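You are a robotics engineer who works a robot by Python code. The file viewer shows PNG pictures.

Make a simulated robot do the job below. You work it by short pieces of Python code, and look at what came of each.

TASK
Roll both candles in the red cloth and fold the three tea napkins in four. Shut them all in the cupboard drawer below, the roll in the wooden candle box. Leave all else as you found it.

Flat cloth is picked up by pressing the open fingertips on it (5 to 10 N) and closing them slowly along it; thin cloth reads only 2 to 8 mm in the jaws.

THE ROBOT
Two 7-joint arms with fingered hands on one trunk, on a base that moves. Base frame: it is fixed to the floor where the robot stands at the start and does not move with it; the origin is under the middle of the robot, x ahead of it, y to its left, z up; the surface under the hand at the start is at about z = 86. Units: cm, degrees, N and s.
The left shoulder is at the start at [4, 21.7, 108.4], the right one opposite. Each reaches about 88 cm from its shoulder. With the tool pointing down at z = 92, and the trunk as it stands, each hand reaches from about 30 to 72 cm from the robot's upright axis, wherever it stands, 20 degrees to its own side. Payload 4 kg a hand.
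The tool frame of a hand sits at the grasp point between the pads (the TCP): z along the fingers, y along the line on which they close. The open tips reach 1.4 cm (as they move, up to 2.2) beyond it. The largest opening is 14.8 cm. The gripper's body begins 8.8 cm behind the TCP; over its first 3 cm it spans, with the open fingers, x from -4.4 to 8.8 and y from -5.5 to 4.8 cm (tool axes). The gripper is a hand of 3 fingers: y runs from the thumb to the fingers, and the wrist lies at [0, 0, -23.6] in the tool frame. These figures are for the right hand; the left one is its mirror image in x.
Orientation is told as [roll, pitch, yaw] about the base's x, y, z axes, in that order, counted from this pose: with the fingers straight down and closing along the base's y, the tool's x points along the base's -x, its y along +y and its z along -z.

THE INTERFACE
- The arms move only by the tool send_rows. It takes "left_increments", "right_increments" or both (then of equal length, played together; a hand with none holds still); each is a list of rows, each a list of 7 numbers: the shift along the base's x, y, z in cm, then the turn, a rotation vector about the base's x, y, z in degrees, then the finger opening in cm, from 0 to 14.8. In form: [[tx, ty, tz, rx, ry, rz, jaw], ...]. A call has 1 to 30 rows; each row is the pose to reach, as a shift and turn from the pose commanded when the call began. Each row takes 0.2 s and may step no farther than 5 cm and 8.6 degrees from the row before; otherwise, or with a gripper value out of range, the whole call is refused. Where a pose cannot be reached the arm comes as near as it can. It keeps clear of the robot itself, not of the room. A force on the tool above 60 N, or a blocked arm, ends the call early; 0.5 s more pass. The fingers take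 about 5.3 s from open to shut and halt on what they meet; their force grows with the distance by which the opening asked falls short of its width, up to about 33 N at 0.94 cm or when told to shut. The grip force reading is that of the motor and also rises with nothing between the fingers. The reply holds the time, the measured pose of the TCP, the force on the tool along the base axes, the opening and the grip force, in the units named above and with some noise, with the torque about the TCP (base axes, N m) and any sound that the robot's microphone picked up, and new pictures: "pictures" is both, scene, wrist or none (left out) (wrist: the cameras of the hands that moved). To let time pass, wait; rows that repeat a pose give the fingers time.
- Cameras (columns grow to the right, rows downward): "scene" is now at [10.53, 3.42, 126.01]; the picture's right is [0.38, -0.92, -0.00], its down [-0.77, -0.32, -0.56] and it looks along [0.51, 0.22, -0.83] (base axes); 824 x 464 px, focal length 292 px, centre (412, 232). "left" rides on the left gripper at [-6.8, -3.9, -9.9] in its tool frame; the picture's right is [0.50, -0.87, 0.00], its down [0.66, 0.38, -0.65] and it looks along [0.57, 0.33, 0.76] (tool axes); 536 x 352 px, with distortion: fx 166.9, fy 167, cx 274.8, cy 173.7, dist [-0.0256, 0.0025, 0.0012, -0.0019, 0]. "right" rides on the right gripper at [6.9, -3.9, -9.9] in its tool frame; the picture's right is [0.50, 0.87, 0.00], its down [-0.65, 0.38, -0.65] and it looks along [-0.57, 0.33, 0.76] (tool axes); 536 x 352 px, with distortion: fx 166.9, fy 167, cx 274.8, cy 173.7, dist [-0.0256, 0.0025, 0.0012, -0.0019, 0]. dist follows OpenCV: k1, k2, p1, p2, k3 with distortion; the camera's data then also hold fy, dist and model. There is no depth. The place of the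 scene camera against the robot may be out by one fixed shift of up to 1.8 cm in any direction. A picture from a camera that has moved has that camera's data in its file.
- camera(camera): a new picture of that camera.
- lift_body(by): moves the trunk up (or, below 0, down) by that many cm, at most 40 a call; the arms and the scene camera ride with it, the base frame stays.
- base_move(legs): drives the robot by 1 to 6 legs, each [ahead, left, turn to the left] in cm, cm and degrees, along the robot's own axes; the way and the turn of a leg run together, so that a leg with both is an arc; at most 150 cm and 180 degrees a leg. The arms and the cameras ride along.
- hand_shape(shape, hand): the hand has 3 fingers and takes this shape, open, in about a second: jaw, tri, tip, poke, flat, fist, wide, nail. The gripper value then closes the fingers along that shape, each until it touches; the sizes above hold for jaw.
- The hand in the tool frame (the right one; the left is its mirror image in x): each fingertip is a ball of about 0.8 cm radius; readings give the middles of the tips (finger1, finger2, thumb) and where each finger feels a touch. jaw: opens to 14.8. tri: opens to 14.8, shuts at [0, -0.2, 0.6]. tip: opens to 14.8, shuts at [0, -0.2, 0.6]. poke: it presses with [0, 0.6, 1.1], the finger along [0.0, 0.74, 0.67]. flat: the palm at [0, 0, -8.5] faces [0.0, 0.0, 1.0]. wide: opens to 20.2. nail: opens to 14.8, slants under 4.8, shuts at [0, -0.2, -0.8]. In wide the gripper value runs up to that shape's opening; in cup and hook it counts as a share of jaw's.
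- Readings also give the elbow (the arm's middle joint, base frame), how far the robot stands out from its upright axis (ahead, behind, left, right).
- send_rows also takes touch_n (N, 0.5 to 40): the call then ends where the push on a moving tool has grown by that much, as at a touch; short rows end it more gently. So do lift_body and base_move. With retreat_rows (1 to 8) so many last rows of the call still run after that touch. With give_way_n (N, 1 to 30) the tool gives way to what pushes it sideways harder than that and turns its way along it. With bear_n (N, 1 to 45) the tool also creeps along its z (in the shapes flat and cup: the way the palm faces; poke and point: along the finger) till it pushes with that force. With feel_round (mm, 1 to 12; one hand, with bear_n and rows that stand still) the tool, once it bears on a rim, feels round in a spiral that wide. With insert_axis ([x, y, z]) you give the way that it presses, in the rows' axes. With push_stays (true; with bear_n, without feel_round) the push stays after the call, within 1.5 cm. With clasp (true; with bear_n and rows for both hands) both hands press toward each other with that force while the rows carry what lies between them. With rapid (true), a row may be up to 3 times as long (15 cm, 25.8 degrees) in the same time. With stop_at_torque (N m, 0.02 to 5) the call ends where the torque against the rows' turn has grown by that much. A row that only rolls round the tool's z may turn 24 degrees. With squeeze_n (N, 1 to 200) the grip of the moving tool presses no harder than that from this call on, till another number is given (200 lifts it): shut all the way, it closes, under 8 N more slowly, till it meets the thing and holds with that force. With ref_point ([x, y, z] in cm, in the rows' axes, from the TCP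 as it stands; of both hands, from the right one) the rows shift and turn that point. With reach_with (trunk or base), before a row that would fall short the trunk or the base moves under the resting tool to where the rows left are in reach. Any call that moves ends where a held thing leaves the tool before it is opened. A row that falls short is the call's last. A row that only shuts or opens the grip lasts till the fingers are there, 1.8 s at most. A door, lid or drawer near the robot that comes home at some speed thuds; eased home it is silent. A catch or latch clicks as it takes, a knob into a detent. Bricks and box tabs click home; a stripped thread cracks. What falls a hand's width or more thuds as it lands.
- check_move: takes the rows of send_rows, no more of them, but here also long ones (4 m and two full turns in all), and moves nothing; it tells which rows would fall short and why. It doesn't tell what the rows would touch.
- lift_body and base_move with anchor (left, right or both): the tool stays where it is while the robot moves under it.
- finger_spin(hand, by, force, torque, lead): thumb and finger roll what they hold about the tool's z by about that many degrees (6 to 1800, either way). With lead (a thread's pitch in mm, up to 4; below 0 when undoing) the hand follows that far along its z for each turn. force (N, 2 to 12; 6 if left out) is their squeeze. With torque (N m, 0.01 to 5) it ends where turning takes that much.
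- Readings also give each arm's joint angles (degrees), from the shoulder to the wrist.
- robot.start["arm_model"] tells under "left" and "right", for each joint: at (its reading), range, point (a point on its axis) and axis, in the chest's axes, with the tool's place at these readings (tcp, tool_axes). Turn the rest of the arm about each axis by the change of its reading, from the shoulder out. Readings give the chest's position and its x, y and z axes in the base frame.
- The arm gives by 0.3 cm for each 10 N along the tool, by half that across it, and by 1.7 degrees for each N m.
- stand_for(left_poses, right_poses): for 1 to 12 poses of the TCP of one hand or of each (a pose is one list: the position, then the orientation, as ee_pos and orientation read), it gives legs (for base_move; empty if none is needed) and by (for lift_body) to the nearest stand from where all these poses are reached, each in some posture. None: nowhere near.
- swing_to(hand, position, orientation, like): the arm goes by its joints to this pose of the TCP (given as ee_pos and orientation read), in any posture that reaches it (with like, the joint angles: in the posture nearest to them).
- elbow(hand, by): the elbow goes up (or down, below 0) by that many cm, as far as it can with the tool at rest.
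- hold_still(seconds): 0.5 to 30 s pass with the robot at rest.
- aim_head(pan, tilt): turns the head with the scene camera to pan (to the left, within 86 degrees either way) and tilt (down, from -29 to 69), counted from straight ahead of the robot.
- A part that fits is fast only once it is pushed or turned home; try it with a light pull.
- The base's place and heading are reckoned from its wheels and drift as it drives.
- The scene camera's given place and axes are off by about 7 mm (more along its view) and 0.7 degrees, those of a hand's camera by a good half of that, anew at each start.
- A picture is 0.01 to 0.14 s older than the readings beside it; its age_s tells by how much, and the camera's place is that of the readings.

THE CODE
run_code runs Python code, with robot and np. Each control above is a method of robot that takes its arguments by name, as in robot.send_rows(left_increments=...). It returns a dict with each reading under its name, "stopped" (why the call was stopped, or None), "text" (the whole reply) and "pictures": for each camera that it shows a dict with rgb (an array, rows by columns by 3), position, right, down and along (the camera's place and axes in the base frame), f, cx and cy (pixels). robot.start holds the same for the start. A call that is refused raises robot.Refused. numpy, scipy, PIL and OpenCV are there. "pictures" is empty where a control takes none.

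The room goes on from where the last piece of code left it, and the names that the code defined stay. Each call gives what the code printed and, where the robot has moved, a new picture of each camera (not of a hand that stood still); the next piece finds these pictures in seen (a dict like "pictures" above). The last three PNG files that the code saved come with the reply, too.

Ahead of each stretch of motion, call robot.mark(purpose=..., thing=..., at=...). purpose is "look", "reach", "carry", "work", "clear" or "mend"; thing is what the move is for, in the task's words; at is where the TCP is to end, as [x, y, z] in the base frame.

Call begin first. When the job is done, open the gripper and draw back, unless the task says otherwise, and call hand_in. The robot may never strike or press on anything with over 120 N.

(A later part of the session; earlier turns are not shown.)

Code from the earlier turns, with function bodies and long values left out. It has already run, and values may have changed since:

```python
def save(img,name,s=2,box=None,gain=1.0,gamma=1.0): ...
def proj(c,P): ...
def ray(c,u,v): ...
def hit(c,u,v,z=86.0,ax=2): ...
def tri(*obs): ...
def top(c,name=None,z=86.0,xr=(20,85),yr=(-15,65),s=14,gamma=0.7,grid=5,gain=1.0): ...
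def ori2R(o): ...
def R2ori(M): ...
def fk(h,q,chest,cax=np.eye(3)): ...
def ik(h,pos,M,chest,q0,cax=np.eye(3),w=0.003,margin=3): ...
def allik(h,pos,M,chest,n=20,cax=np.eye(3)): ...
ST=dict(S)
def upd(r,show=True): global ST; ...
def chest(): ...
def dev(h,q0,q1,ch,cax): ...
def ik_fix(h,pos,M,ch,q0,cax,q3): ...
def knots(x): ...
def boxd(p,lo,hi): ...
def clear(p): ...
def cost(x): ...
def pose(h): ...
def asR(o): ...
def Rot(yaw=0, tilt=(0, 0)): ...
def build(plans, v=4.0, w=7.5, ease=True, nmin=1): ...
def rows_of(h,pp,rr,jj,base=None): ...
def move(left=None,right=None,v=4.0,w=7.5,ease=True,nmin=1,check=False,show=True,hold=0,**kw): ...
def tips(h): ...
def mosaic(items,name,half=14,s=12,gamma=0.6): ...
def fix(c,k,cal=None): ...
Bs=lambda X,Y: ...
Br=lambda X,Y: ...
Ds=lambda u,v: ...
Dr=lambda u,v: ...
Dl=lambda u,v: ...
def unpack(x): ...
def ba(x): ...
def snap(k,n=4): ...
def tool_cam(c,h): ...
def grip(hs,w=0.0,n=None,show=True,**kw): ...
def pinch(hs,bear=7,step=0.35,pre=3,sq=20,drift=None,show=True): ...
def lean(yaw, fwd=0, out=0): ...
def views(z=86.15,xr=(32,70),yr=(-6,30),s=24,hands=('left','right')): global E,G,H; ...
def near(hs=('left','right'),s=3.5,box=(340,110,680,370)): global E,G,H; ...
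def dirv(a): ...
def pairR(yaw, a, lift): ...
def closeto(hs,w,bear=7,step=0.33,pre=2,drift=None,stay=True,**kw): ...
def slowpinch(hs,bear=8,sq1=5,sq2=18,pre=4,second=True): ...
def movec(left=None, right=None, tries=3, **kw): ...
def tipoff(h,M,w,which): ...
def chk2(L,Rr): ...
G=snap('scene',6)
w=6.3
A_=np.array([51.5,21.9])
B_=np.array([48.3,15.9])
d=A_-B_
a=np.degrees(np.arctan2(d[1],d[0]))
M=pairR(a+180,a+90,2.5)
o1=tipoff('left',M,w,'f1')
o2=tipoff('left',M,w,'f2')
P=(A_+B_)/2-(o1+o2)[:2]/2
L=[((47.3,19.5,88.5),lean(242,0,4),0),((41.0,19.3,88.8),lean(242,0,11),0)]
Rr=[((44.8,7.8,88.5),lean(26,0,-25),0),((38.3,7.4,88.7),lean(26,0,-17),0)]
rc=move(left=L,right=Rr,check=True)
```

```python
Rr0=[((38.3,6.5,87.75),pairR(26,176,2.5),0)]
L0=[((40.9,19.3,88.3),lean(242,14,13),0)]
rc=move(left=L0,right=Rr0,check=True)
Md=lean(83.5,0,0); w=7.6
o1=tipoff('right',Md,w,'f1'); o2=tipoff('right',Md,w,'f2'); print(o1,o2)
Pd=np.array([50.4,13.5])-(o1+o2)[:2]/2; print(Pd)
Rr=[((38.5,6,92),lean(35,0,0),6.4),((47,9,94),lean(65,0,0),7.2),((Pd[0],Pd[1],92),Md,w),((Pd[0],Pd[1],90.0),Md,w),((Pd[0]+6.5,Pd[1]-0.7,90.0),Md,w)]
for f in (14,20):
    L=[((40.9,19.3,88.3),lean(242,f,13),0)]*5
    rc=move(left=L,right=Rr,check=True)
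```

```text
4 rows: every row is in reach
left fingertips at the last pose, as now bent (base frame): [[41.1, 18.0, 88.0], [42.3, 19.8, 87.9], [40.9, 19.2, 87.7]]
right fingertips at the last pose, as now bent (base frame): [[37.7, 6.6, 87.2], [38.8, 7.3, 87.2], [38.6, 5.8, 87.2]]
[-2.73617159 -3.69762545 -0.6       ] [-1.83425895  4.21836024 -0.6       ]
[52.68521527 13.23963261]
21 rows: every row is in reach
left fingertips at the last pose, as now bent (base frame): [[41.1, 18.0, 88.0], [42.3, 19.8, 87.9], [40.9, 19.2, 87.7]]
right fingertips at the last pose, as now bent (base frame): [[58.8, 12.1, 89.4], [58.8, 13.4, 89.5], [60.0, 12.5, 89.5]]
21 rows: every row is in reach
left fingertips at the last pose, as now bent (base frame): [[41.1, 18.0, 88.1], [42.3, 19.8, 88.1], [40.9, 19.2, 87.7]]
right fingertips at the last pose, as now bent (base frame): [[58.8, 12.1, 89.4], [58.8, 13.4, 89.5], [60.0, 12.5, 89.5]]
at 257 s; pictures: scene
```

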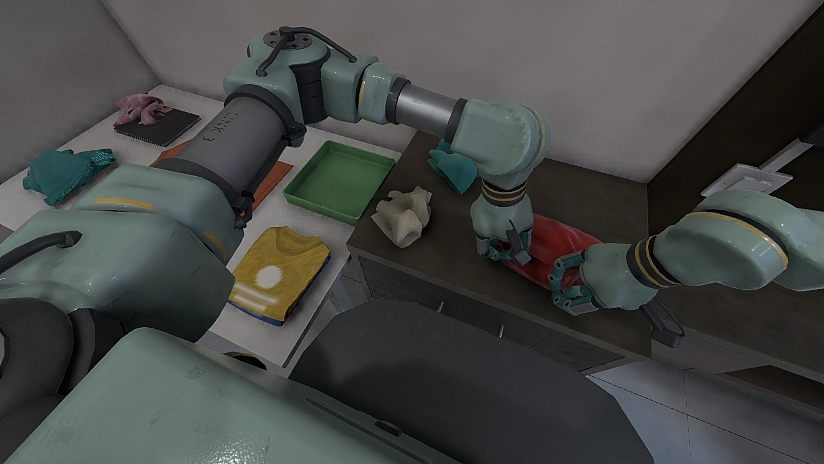

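```python
robot.mark(purpose="mend",thing="red cloth: inner flap too long, roll the candles back into it",at=[Pd[0],Pd[1],90.0])
Rr0=[((38.3,7.0,87.65),pairR(26,176,2.5),0)]
L0=[((40.9,19.3,88.3),lean(242,16,14),0)]
rc=move(left=L0,right=Rr0,check=True)
if 'every row' in rc['text']:
    r=movec(left=L0,right=Rr0,v=2)
    r=move(right=[((38.9,5.6,87.62),None,5.0)],nmin=9,ease=False)
    Rr=[((39.0,5.6,91.5),lean(33,0,0),6.0),((47,9,93.5),lean(65,0,0),7.2),((Pd[0],Pd[1],91.6),Md,w)]
    r=move(right=Rr,w=8.3)
near()
top(G,'t.png',z=88,xr=(34,62),yr=(-6,30),s=32)
```

```text
4 rows: every row is in reach
left fingertips at the last pose, as now bent (base frame): [[41.1, 18.0, 88.1], [42.3, 19.8, 88.0], [40.9, 19.2, 87.7]]
right fingertips at the last pose, as now bent (base frame): [[37.7, 7.1, 87.1], [38.8, 7.8, 87.1], [38.6, 6.3, 87.1]]
t=257.9 stop=None
  l p=[40.88, 19.31, 88.34] o=[20.8, -6.1, -121.0] F=[0.1, -1.8, 1.0] w=0.0 g=17.8 q=[82, 25, -96, 125, 86, -86, 96]
  r p=[38.26, 7.06, 87.74] o=[1.1, 2.2, 26.1] F=[0.4, 0.7, 0.4] w=0.34 g=18.2 q=[96, 31, -111, 123, -117, 85, 133]
   ["left joints allow a turn about the tool's z of: [270.0, -70.0]", "right joints allow a turn about the tool's z of: [80.0, -310.0]"]
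t=260.7 stop=None
  l p=[40.9, 19.31, 88.31] o=[20.7, -6.1, -121.0] F=[0.5, -0.5, 1.1] w=0.0 g=18.2 q=[82, 25, -96, 125, 86, -86, 96]
  r p=[38.95, 5.57, 87.51] o=[1.0, 2.2, 26.1] F=[0.6, 0.2, -0.3] w=3.74 g=7.3 q=[97, 33, -113, 123, -117, 83, 131]
   ["right joints allow a turn about the tool's z of: [80.0, -310.0]"]
t=263.7 stop=None
  l p=[40.87, 19.38, 88.3] o=[20.8, -6.1, -121.0] F=[0.5, -0.4, 1.5] w=0.0 g=17.6 q=[82, 25, -96, 125, 86, -86, 96]
  r p=[52.65, 13.28, 91.59] o=[0.1, 0.2, 83.8] F=[0.0, 0.5, -0.3] w=7.54 g=0.2 q=[102, 17, -113, 88, -101, 83, 52]
   ["right joints allow a turn about the tool's z of: [120.0, -220.0]"]
at 264 s; pictures: scene, right, left, h.png, s.png, t.png
```

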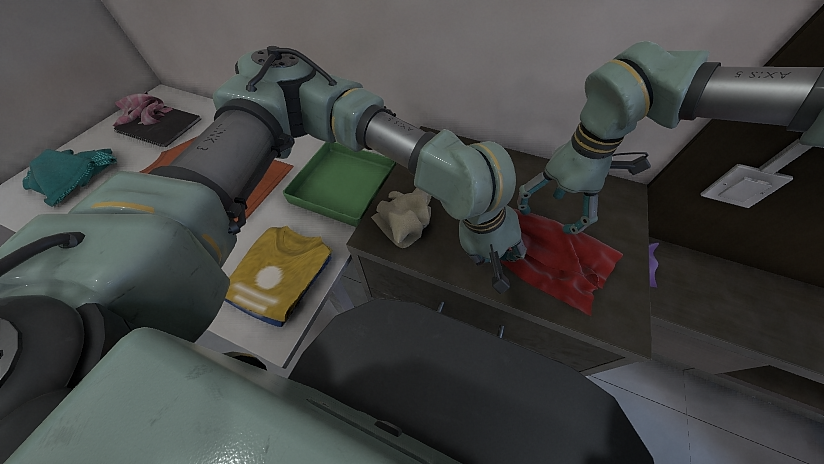

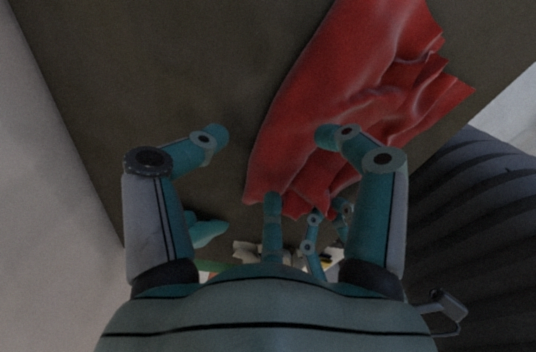

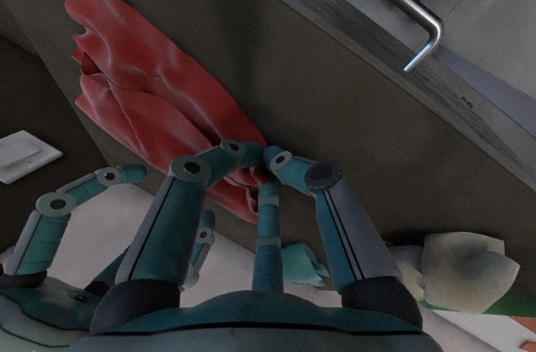

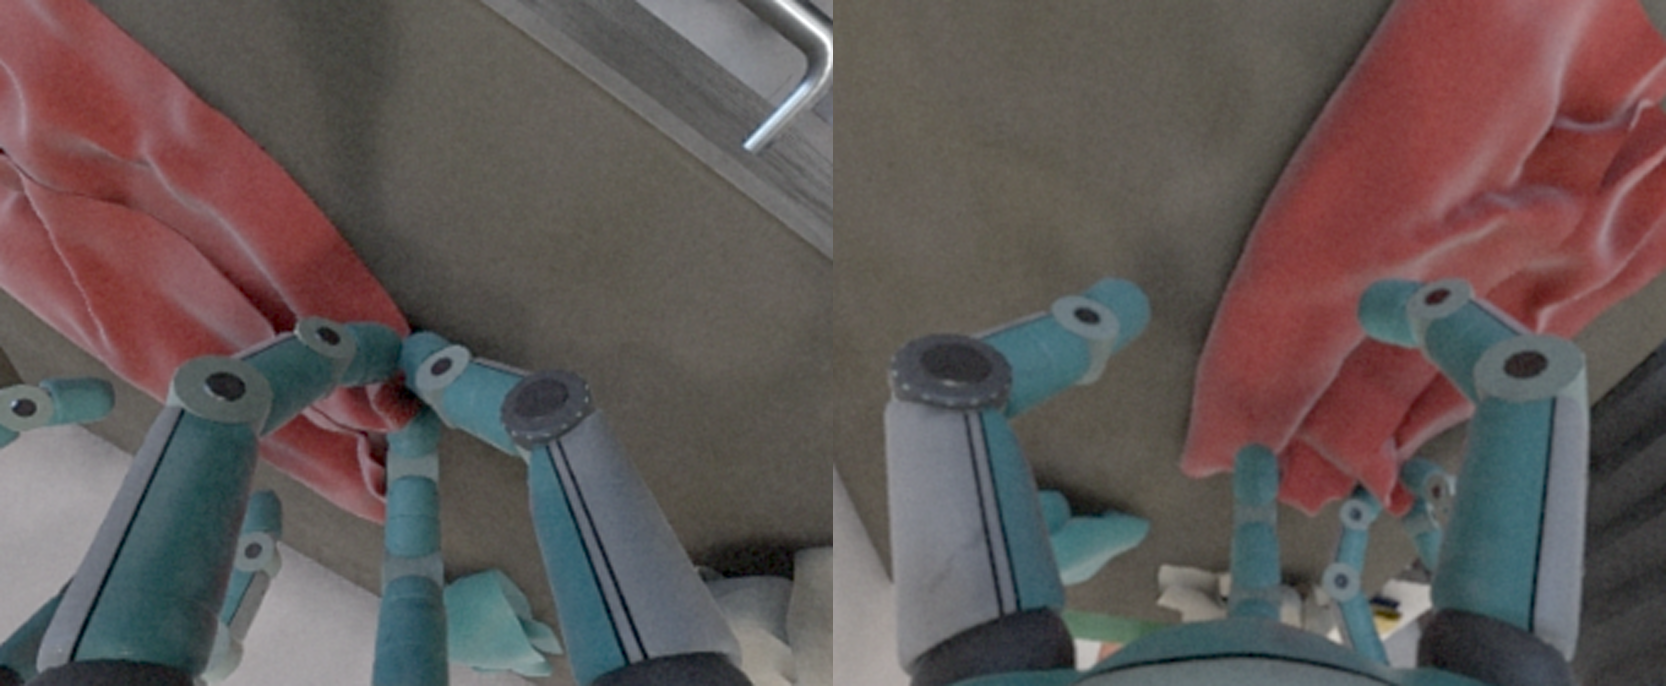

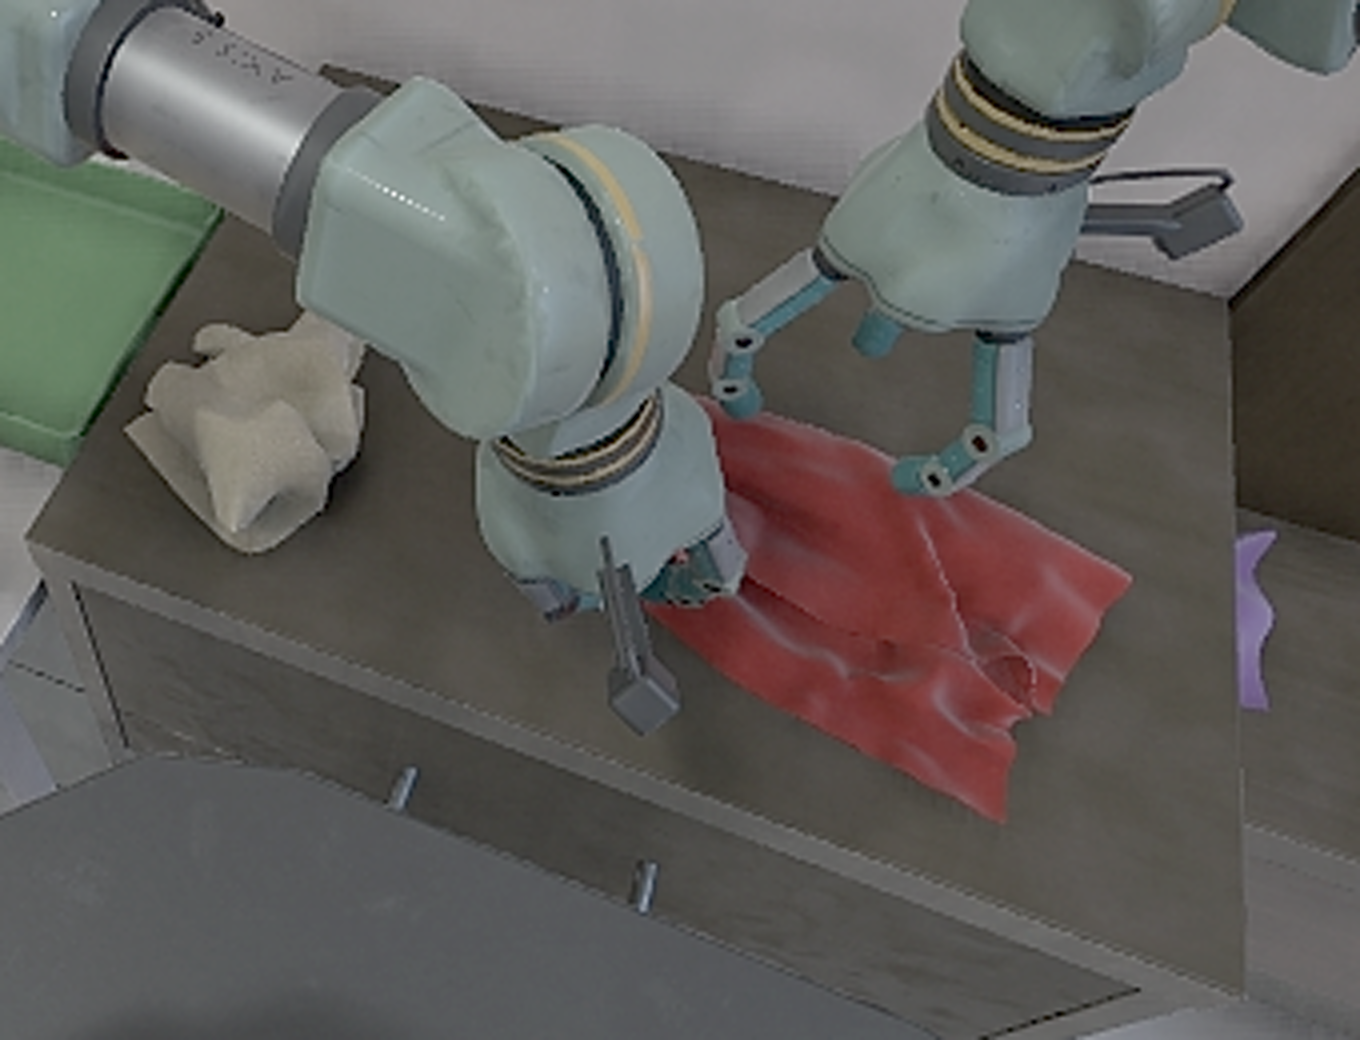

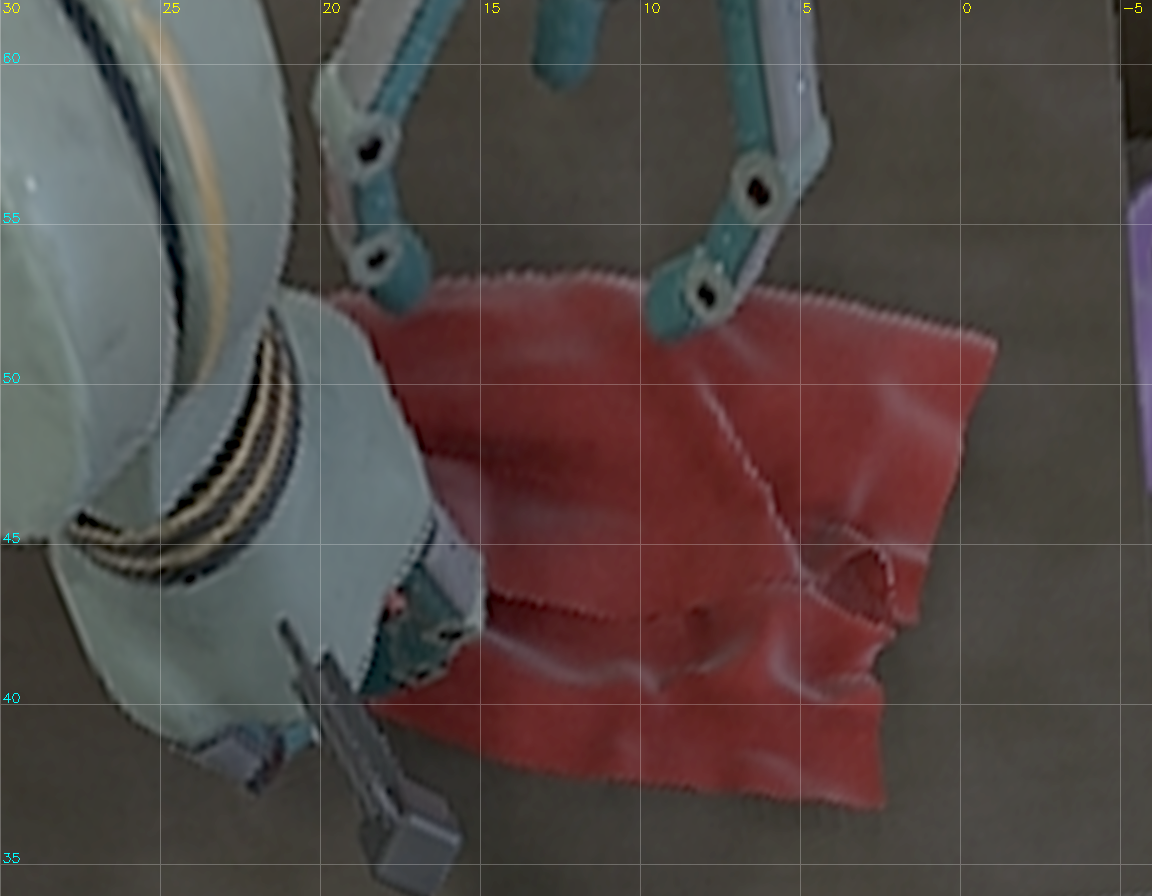

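```python
E=snap('left',8); H=snap('right',8); G=snap('scene',10)
save(E,'e.png',6,box=(50,0,300,230),gamma=0.5)
save(H,'r.png',6,box=(230,0,490,240),gamma=0.5)
save(G,'s.png',10,box=(500,195,635,325),gamma=0.5)
```

```text
at 264 s; pictures: e.png, r.png, s.png
```

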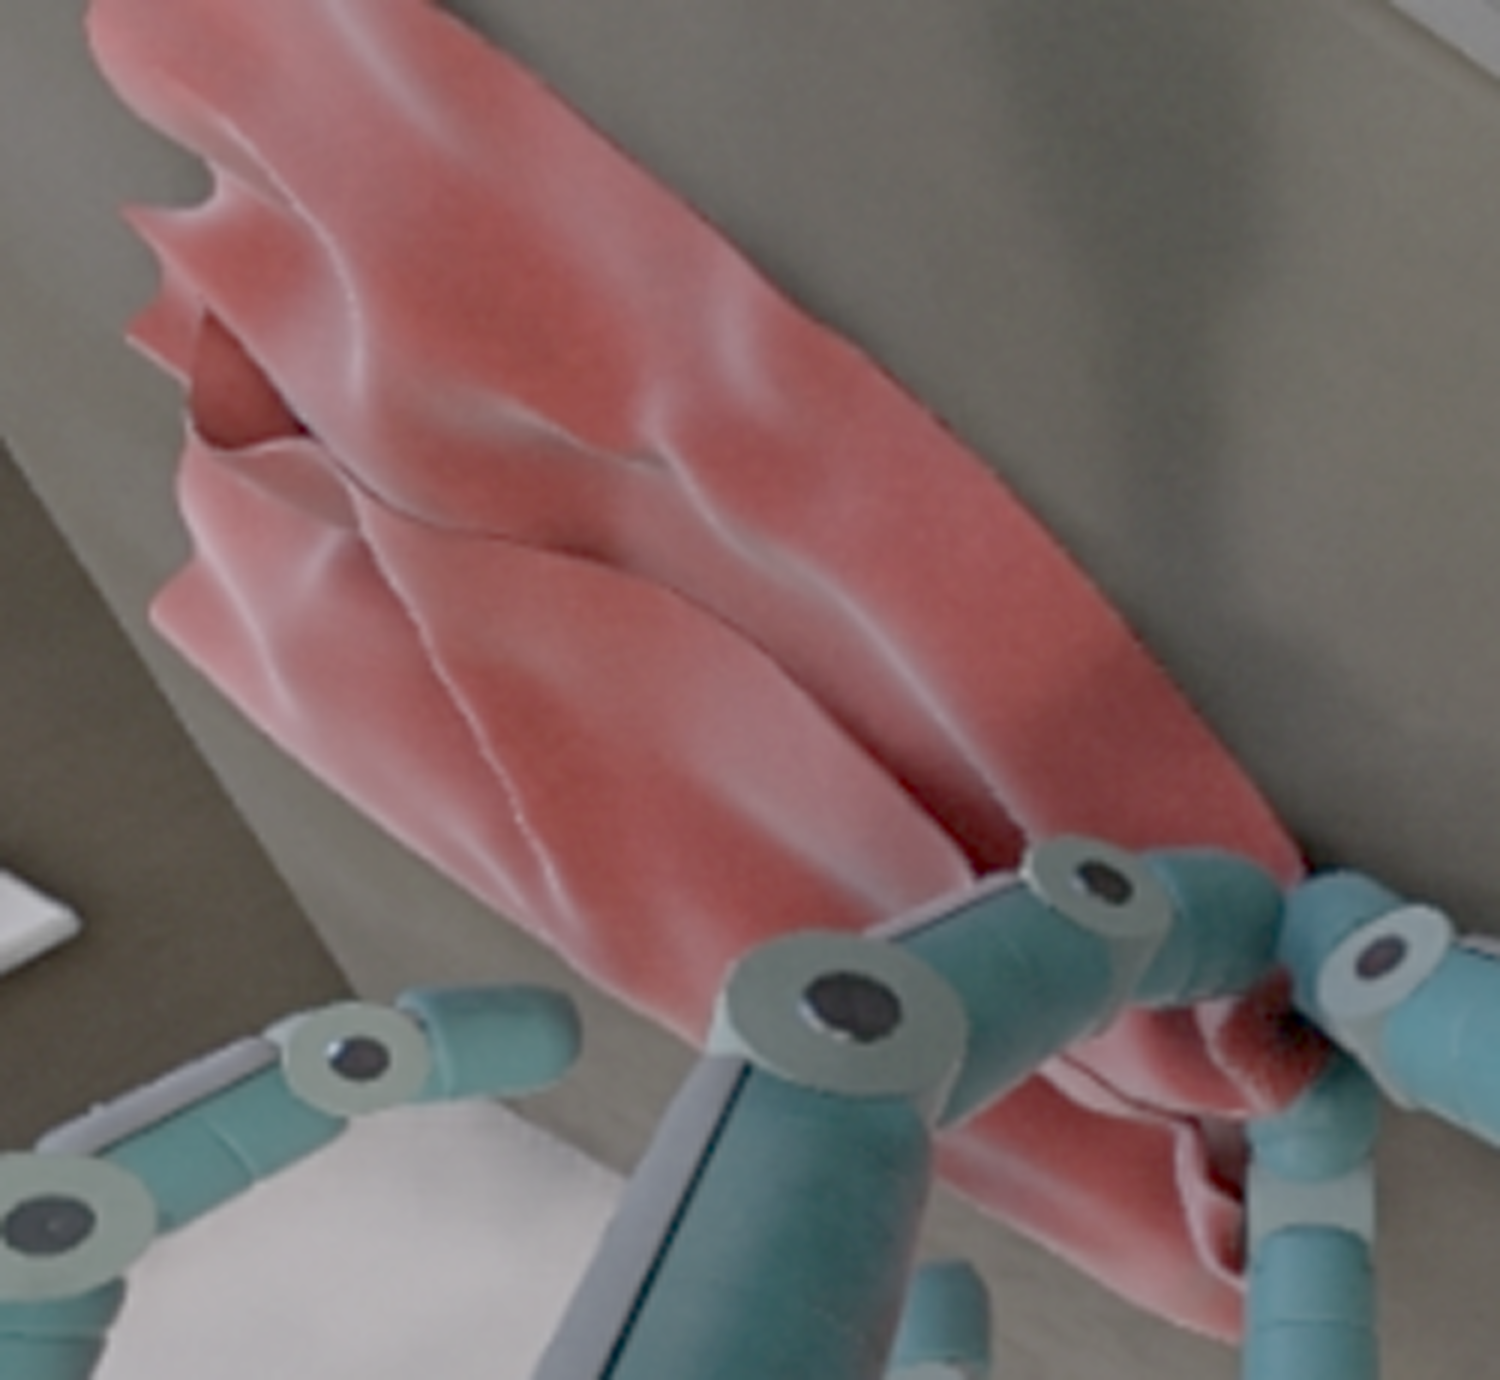

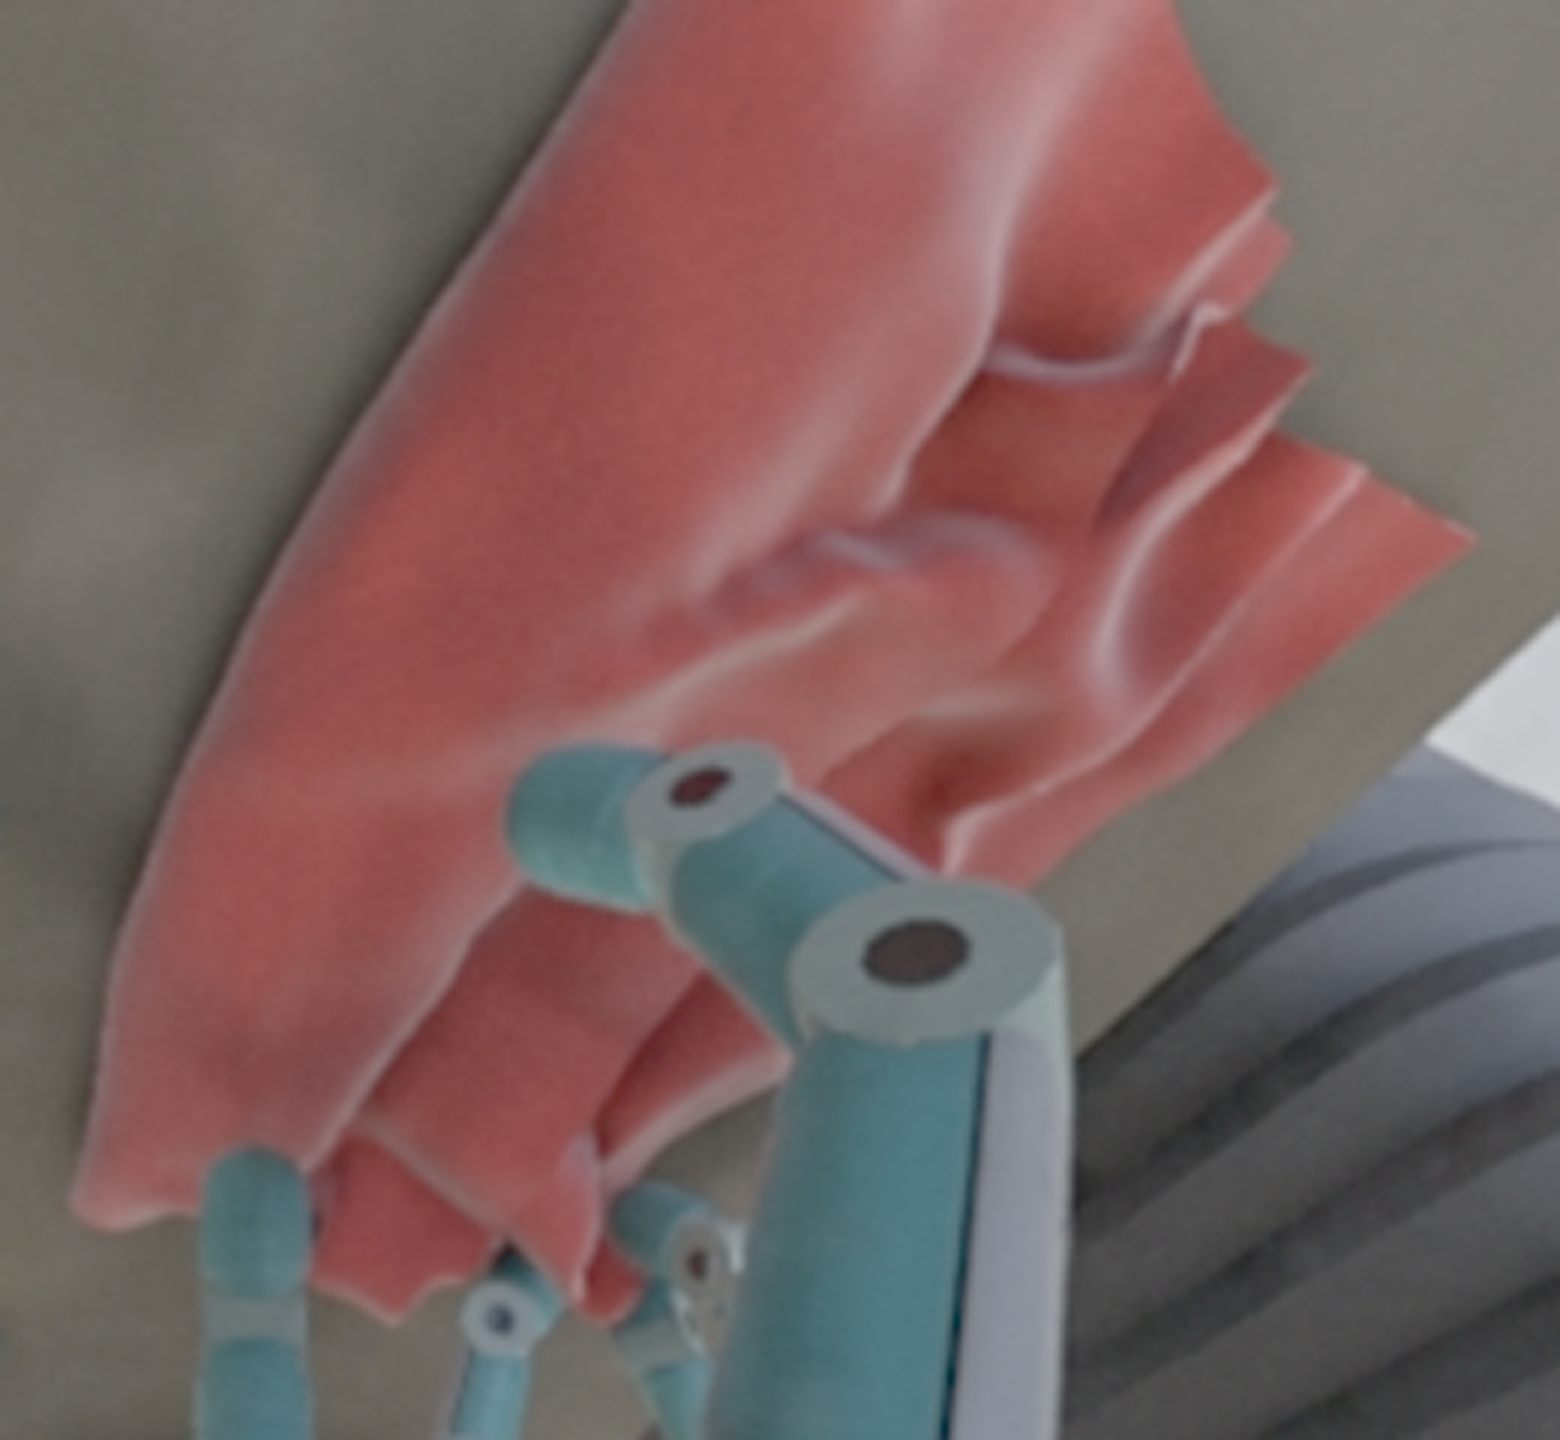

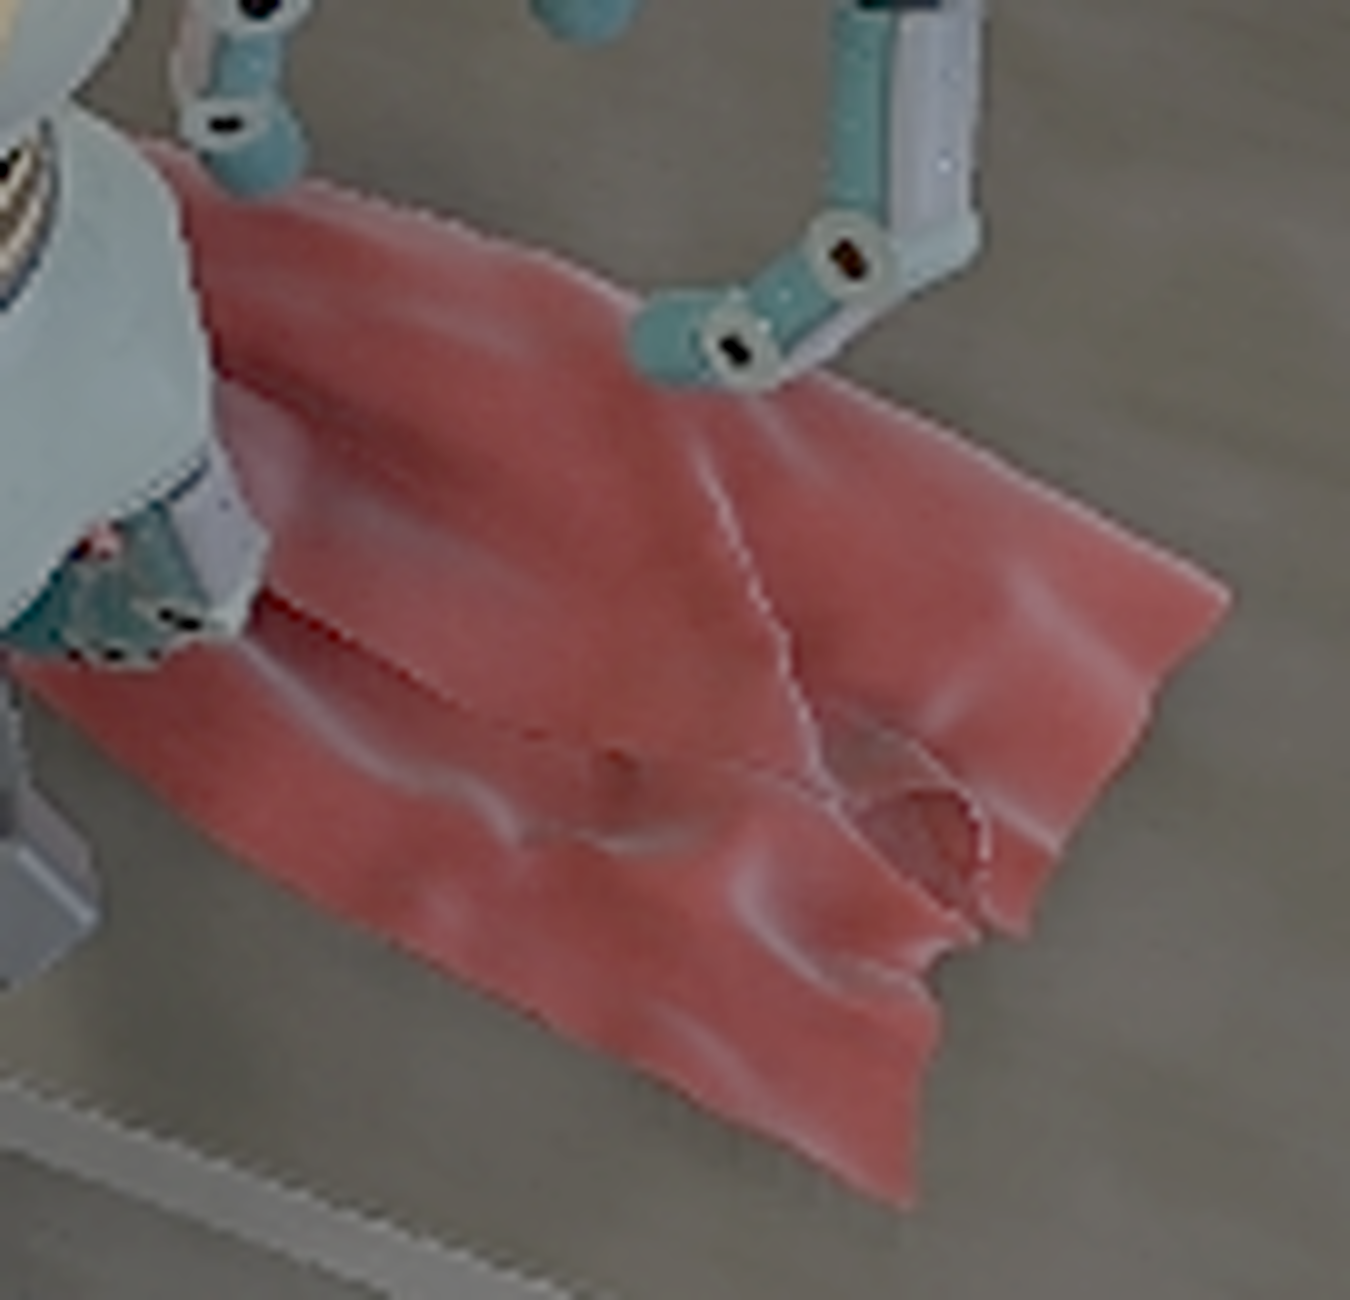

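```python
Md=lean(87.5,0,0); w=7.6
o1=tipoff('right',Md,w,'f1'); o2=tipoff('right',Md,w,'f2')
Pd=np.array([50.0,13.0])-(o1+o2)[:2]/2
r=move(right=[((Pd[0],Pd[1],90.3),Md,w)],v=1.2,show=False)
r=upd(robot.send_rows(right_increments=[[0,0,0,0,0,0,w]]*4,bear_n=3,push_stays=True)); print(tips('right'))
p=pose('right')[0]
if 89.0<p[2]<90.4:
    r=move(right=[(p+np.array([3.3,-0.1,-0.03]),None,None)],v=0.5)
near()
top(G,'t.png',z=88,xr=(34,62),yr=(-6,30),s=32)
```

```text
t=266.1 stop=None
  l p=[40.88, 19.38, 88.3] o=[20.8, -6.1, -121.0] F=[0.4, -0.7, 1.4] w=0.0 g=17.9 q=[82, 25, -96, 125, 86, -86, 96]
  r p=[52.34, 12.91, 89.79] o=[0.4, -0.2, 87.3] F=[0.2, 0.8, 0.9] w=7.54 g=0.1 q=[100, 17, -114, 89, -102, 81, 50]
[[49.82  9.21 89.2 ]
 [50.2  17.06 89.19]
 [56.86 12.72 89.17]]
t=268.5 stop=None
  l p=[40.88, 19.39, 88.3] o=[20.8, -6.1, -121.0] F=[0.4, -0.5, 1.3] w=0.0 g=17.7 q=[82, 25, -96, 125, 86, -86, 96]
  r p=[55.62, 12.77, 89.77] o=[0.5, -0.2, 87.3] F=[0.0, -0.1, 0.7] w=7.58 g=0.1 q=[99, 15, -114, 80, -100, 83, 42]
   ["right joints allow a turn about the tool's z of: [130.0, -210.0]"]
at 270 s; pictures: scene, right, h.png, s.png, t.png
```

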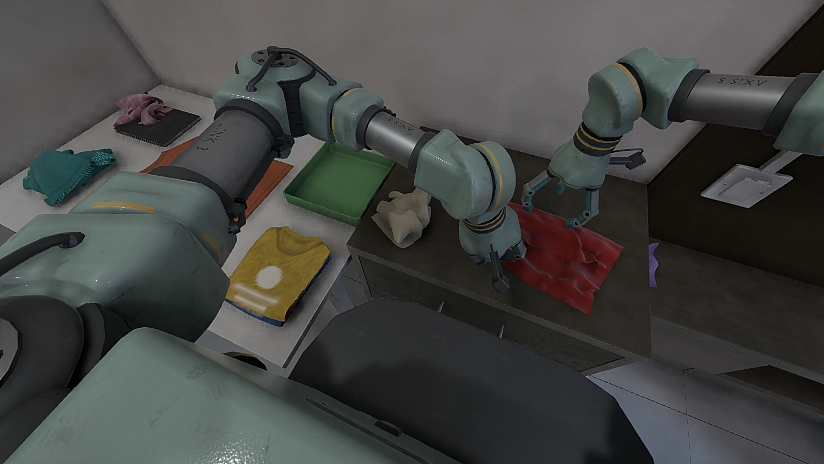

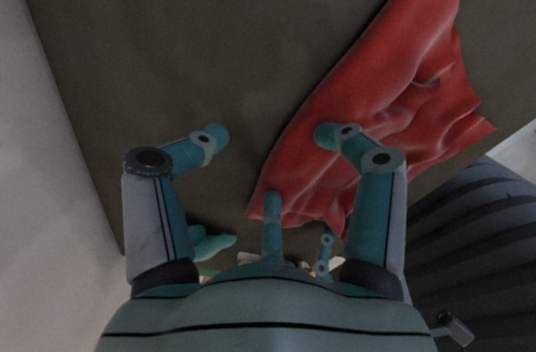

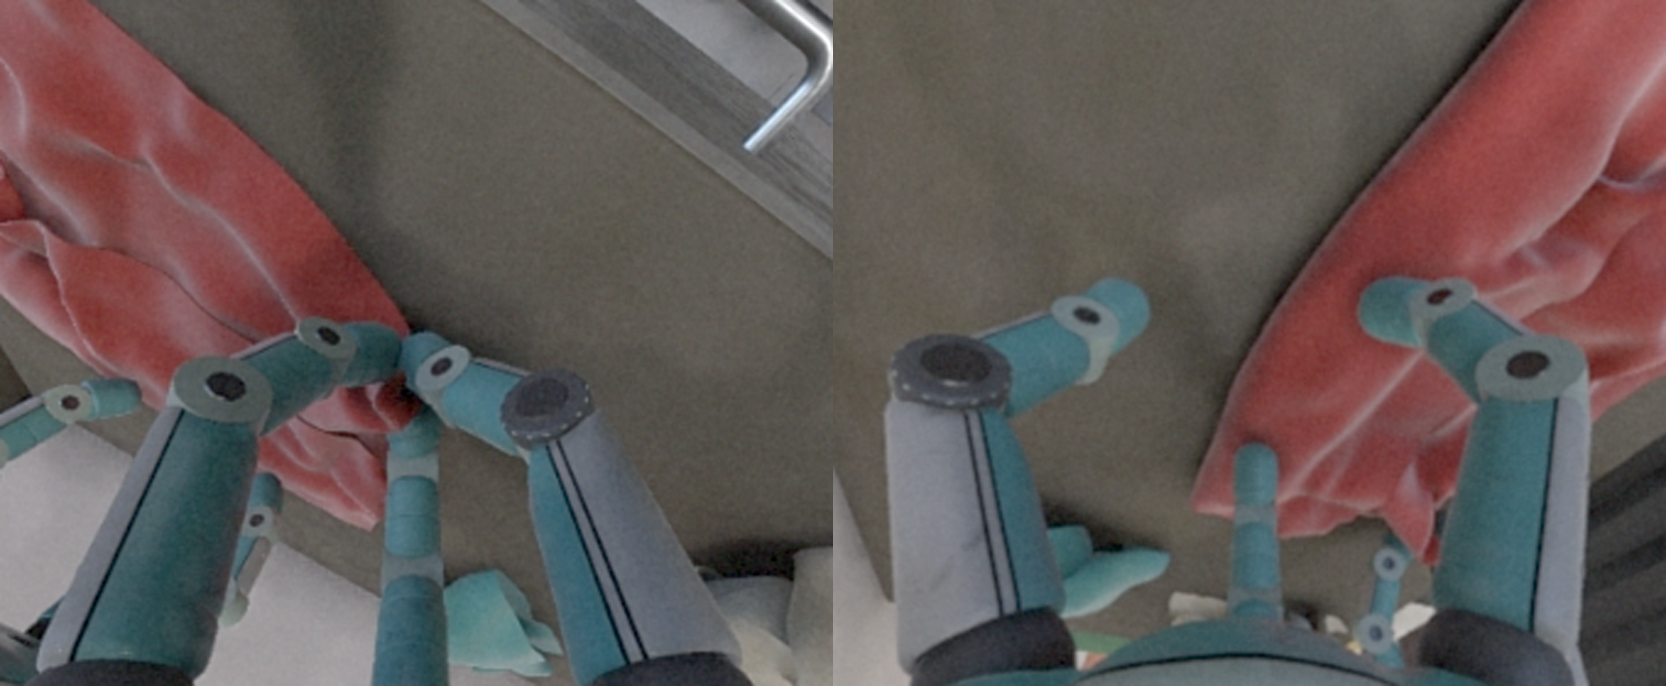

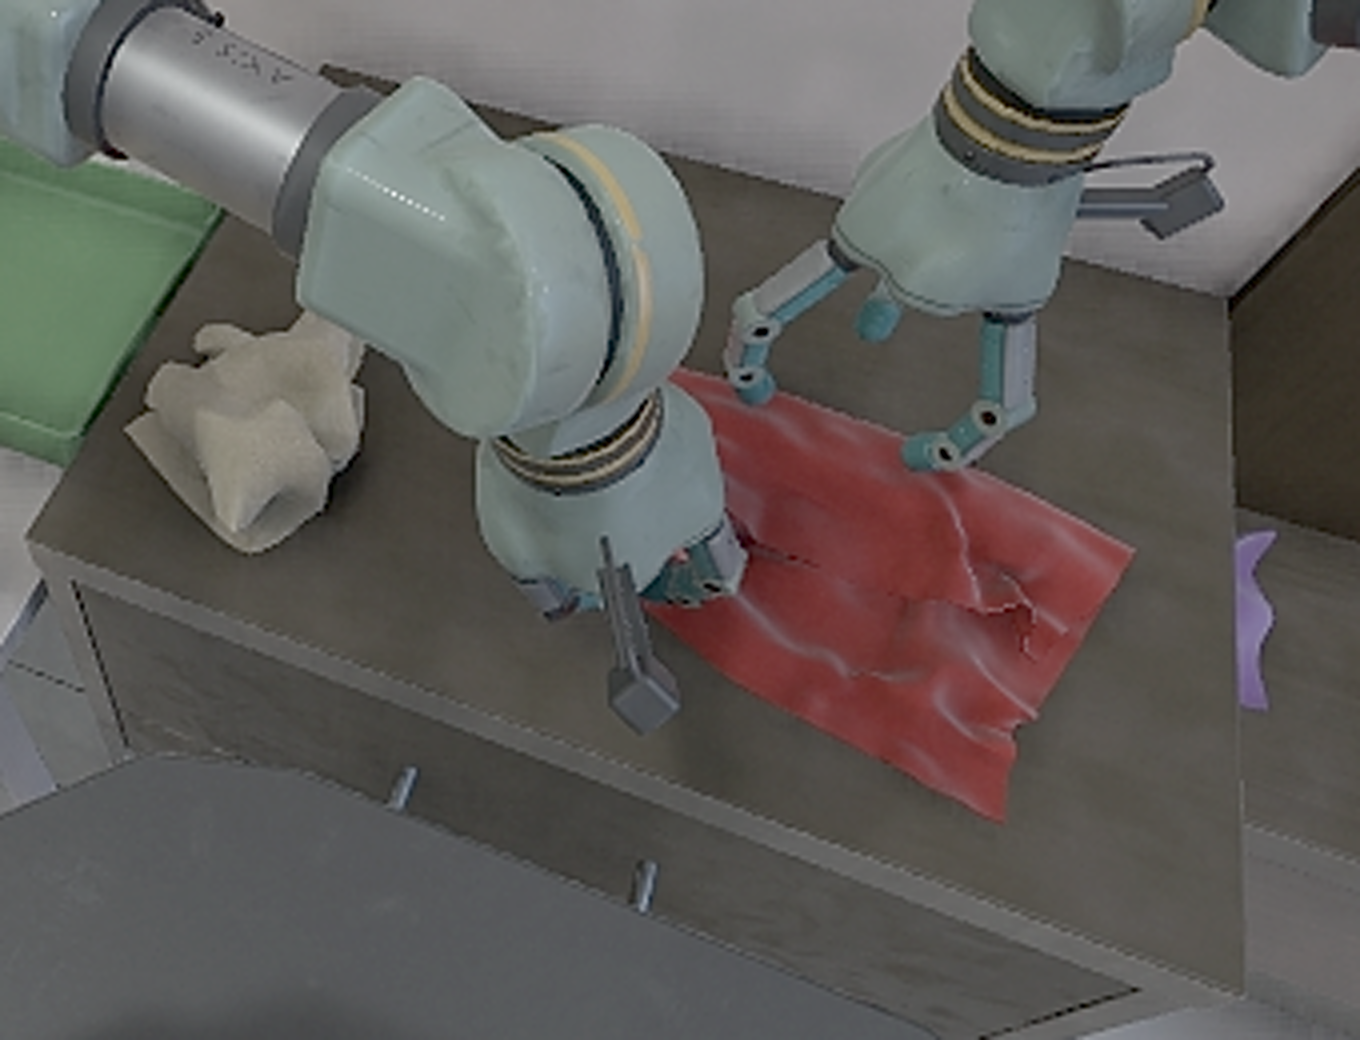

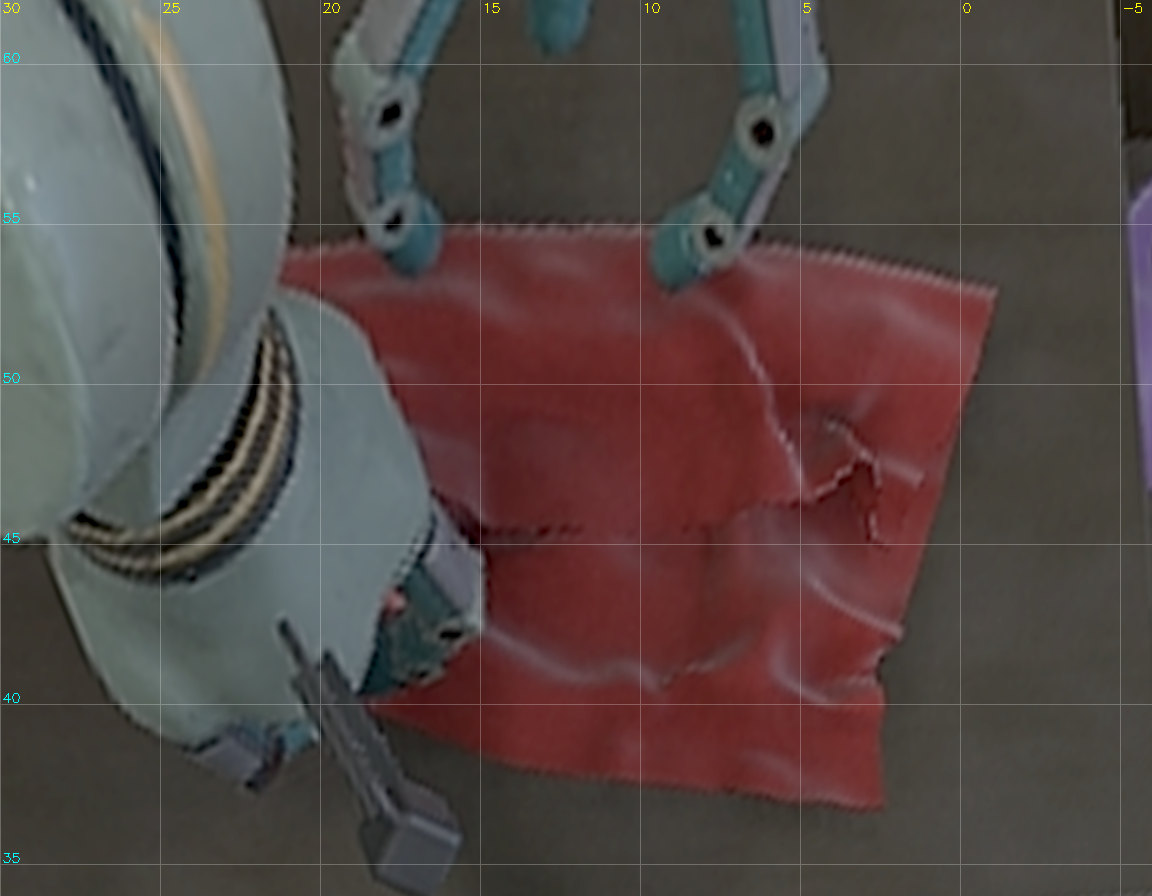

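```python
r=upd(robot.send_rows(right_increments=[[0,0,0,0,0,0,w]]*3,bear_n=3.5,push_stays=True)); print(tips('right'))
print(ST.get('right_ft_torque'), [k for k in ST if 'torq' in k])
near()
H=snap('right',6); save(H,'r.png',5,box=(230,0,510,260),gamma=0.5)
```

```text
t=270.9 stop=None
  l p=[40.87, 19.39, 88.3] o=[20.8, -6.1, -121.0] F=[0.3, -0.5, 1.3] w=0.0 g=18.1 q=[82, 25, -96, 125, 86, -86, 96]
  r p=[55.65, 12.85, 89.72] o=[0.4, -0.2, 87.3] F=[0.0, 0.0, 3.4] w=7.56 g=0.1 q=[99, 15, -114, 79, -100, 83, 42]
[[53.17  8.95 89.21]
 [53.51 17.   89.12]
 [60.29 12.7  89.14]]
None ['left_wrist_torque', 'right_wrist_torque']
at 271 s; pictures: scene, h.png, s.png, r.png
```

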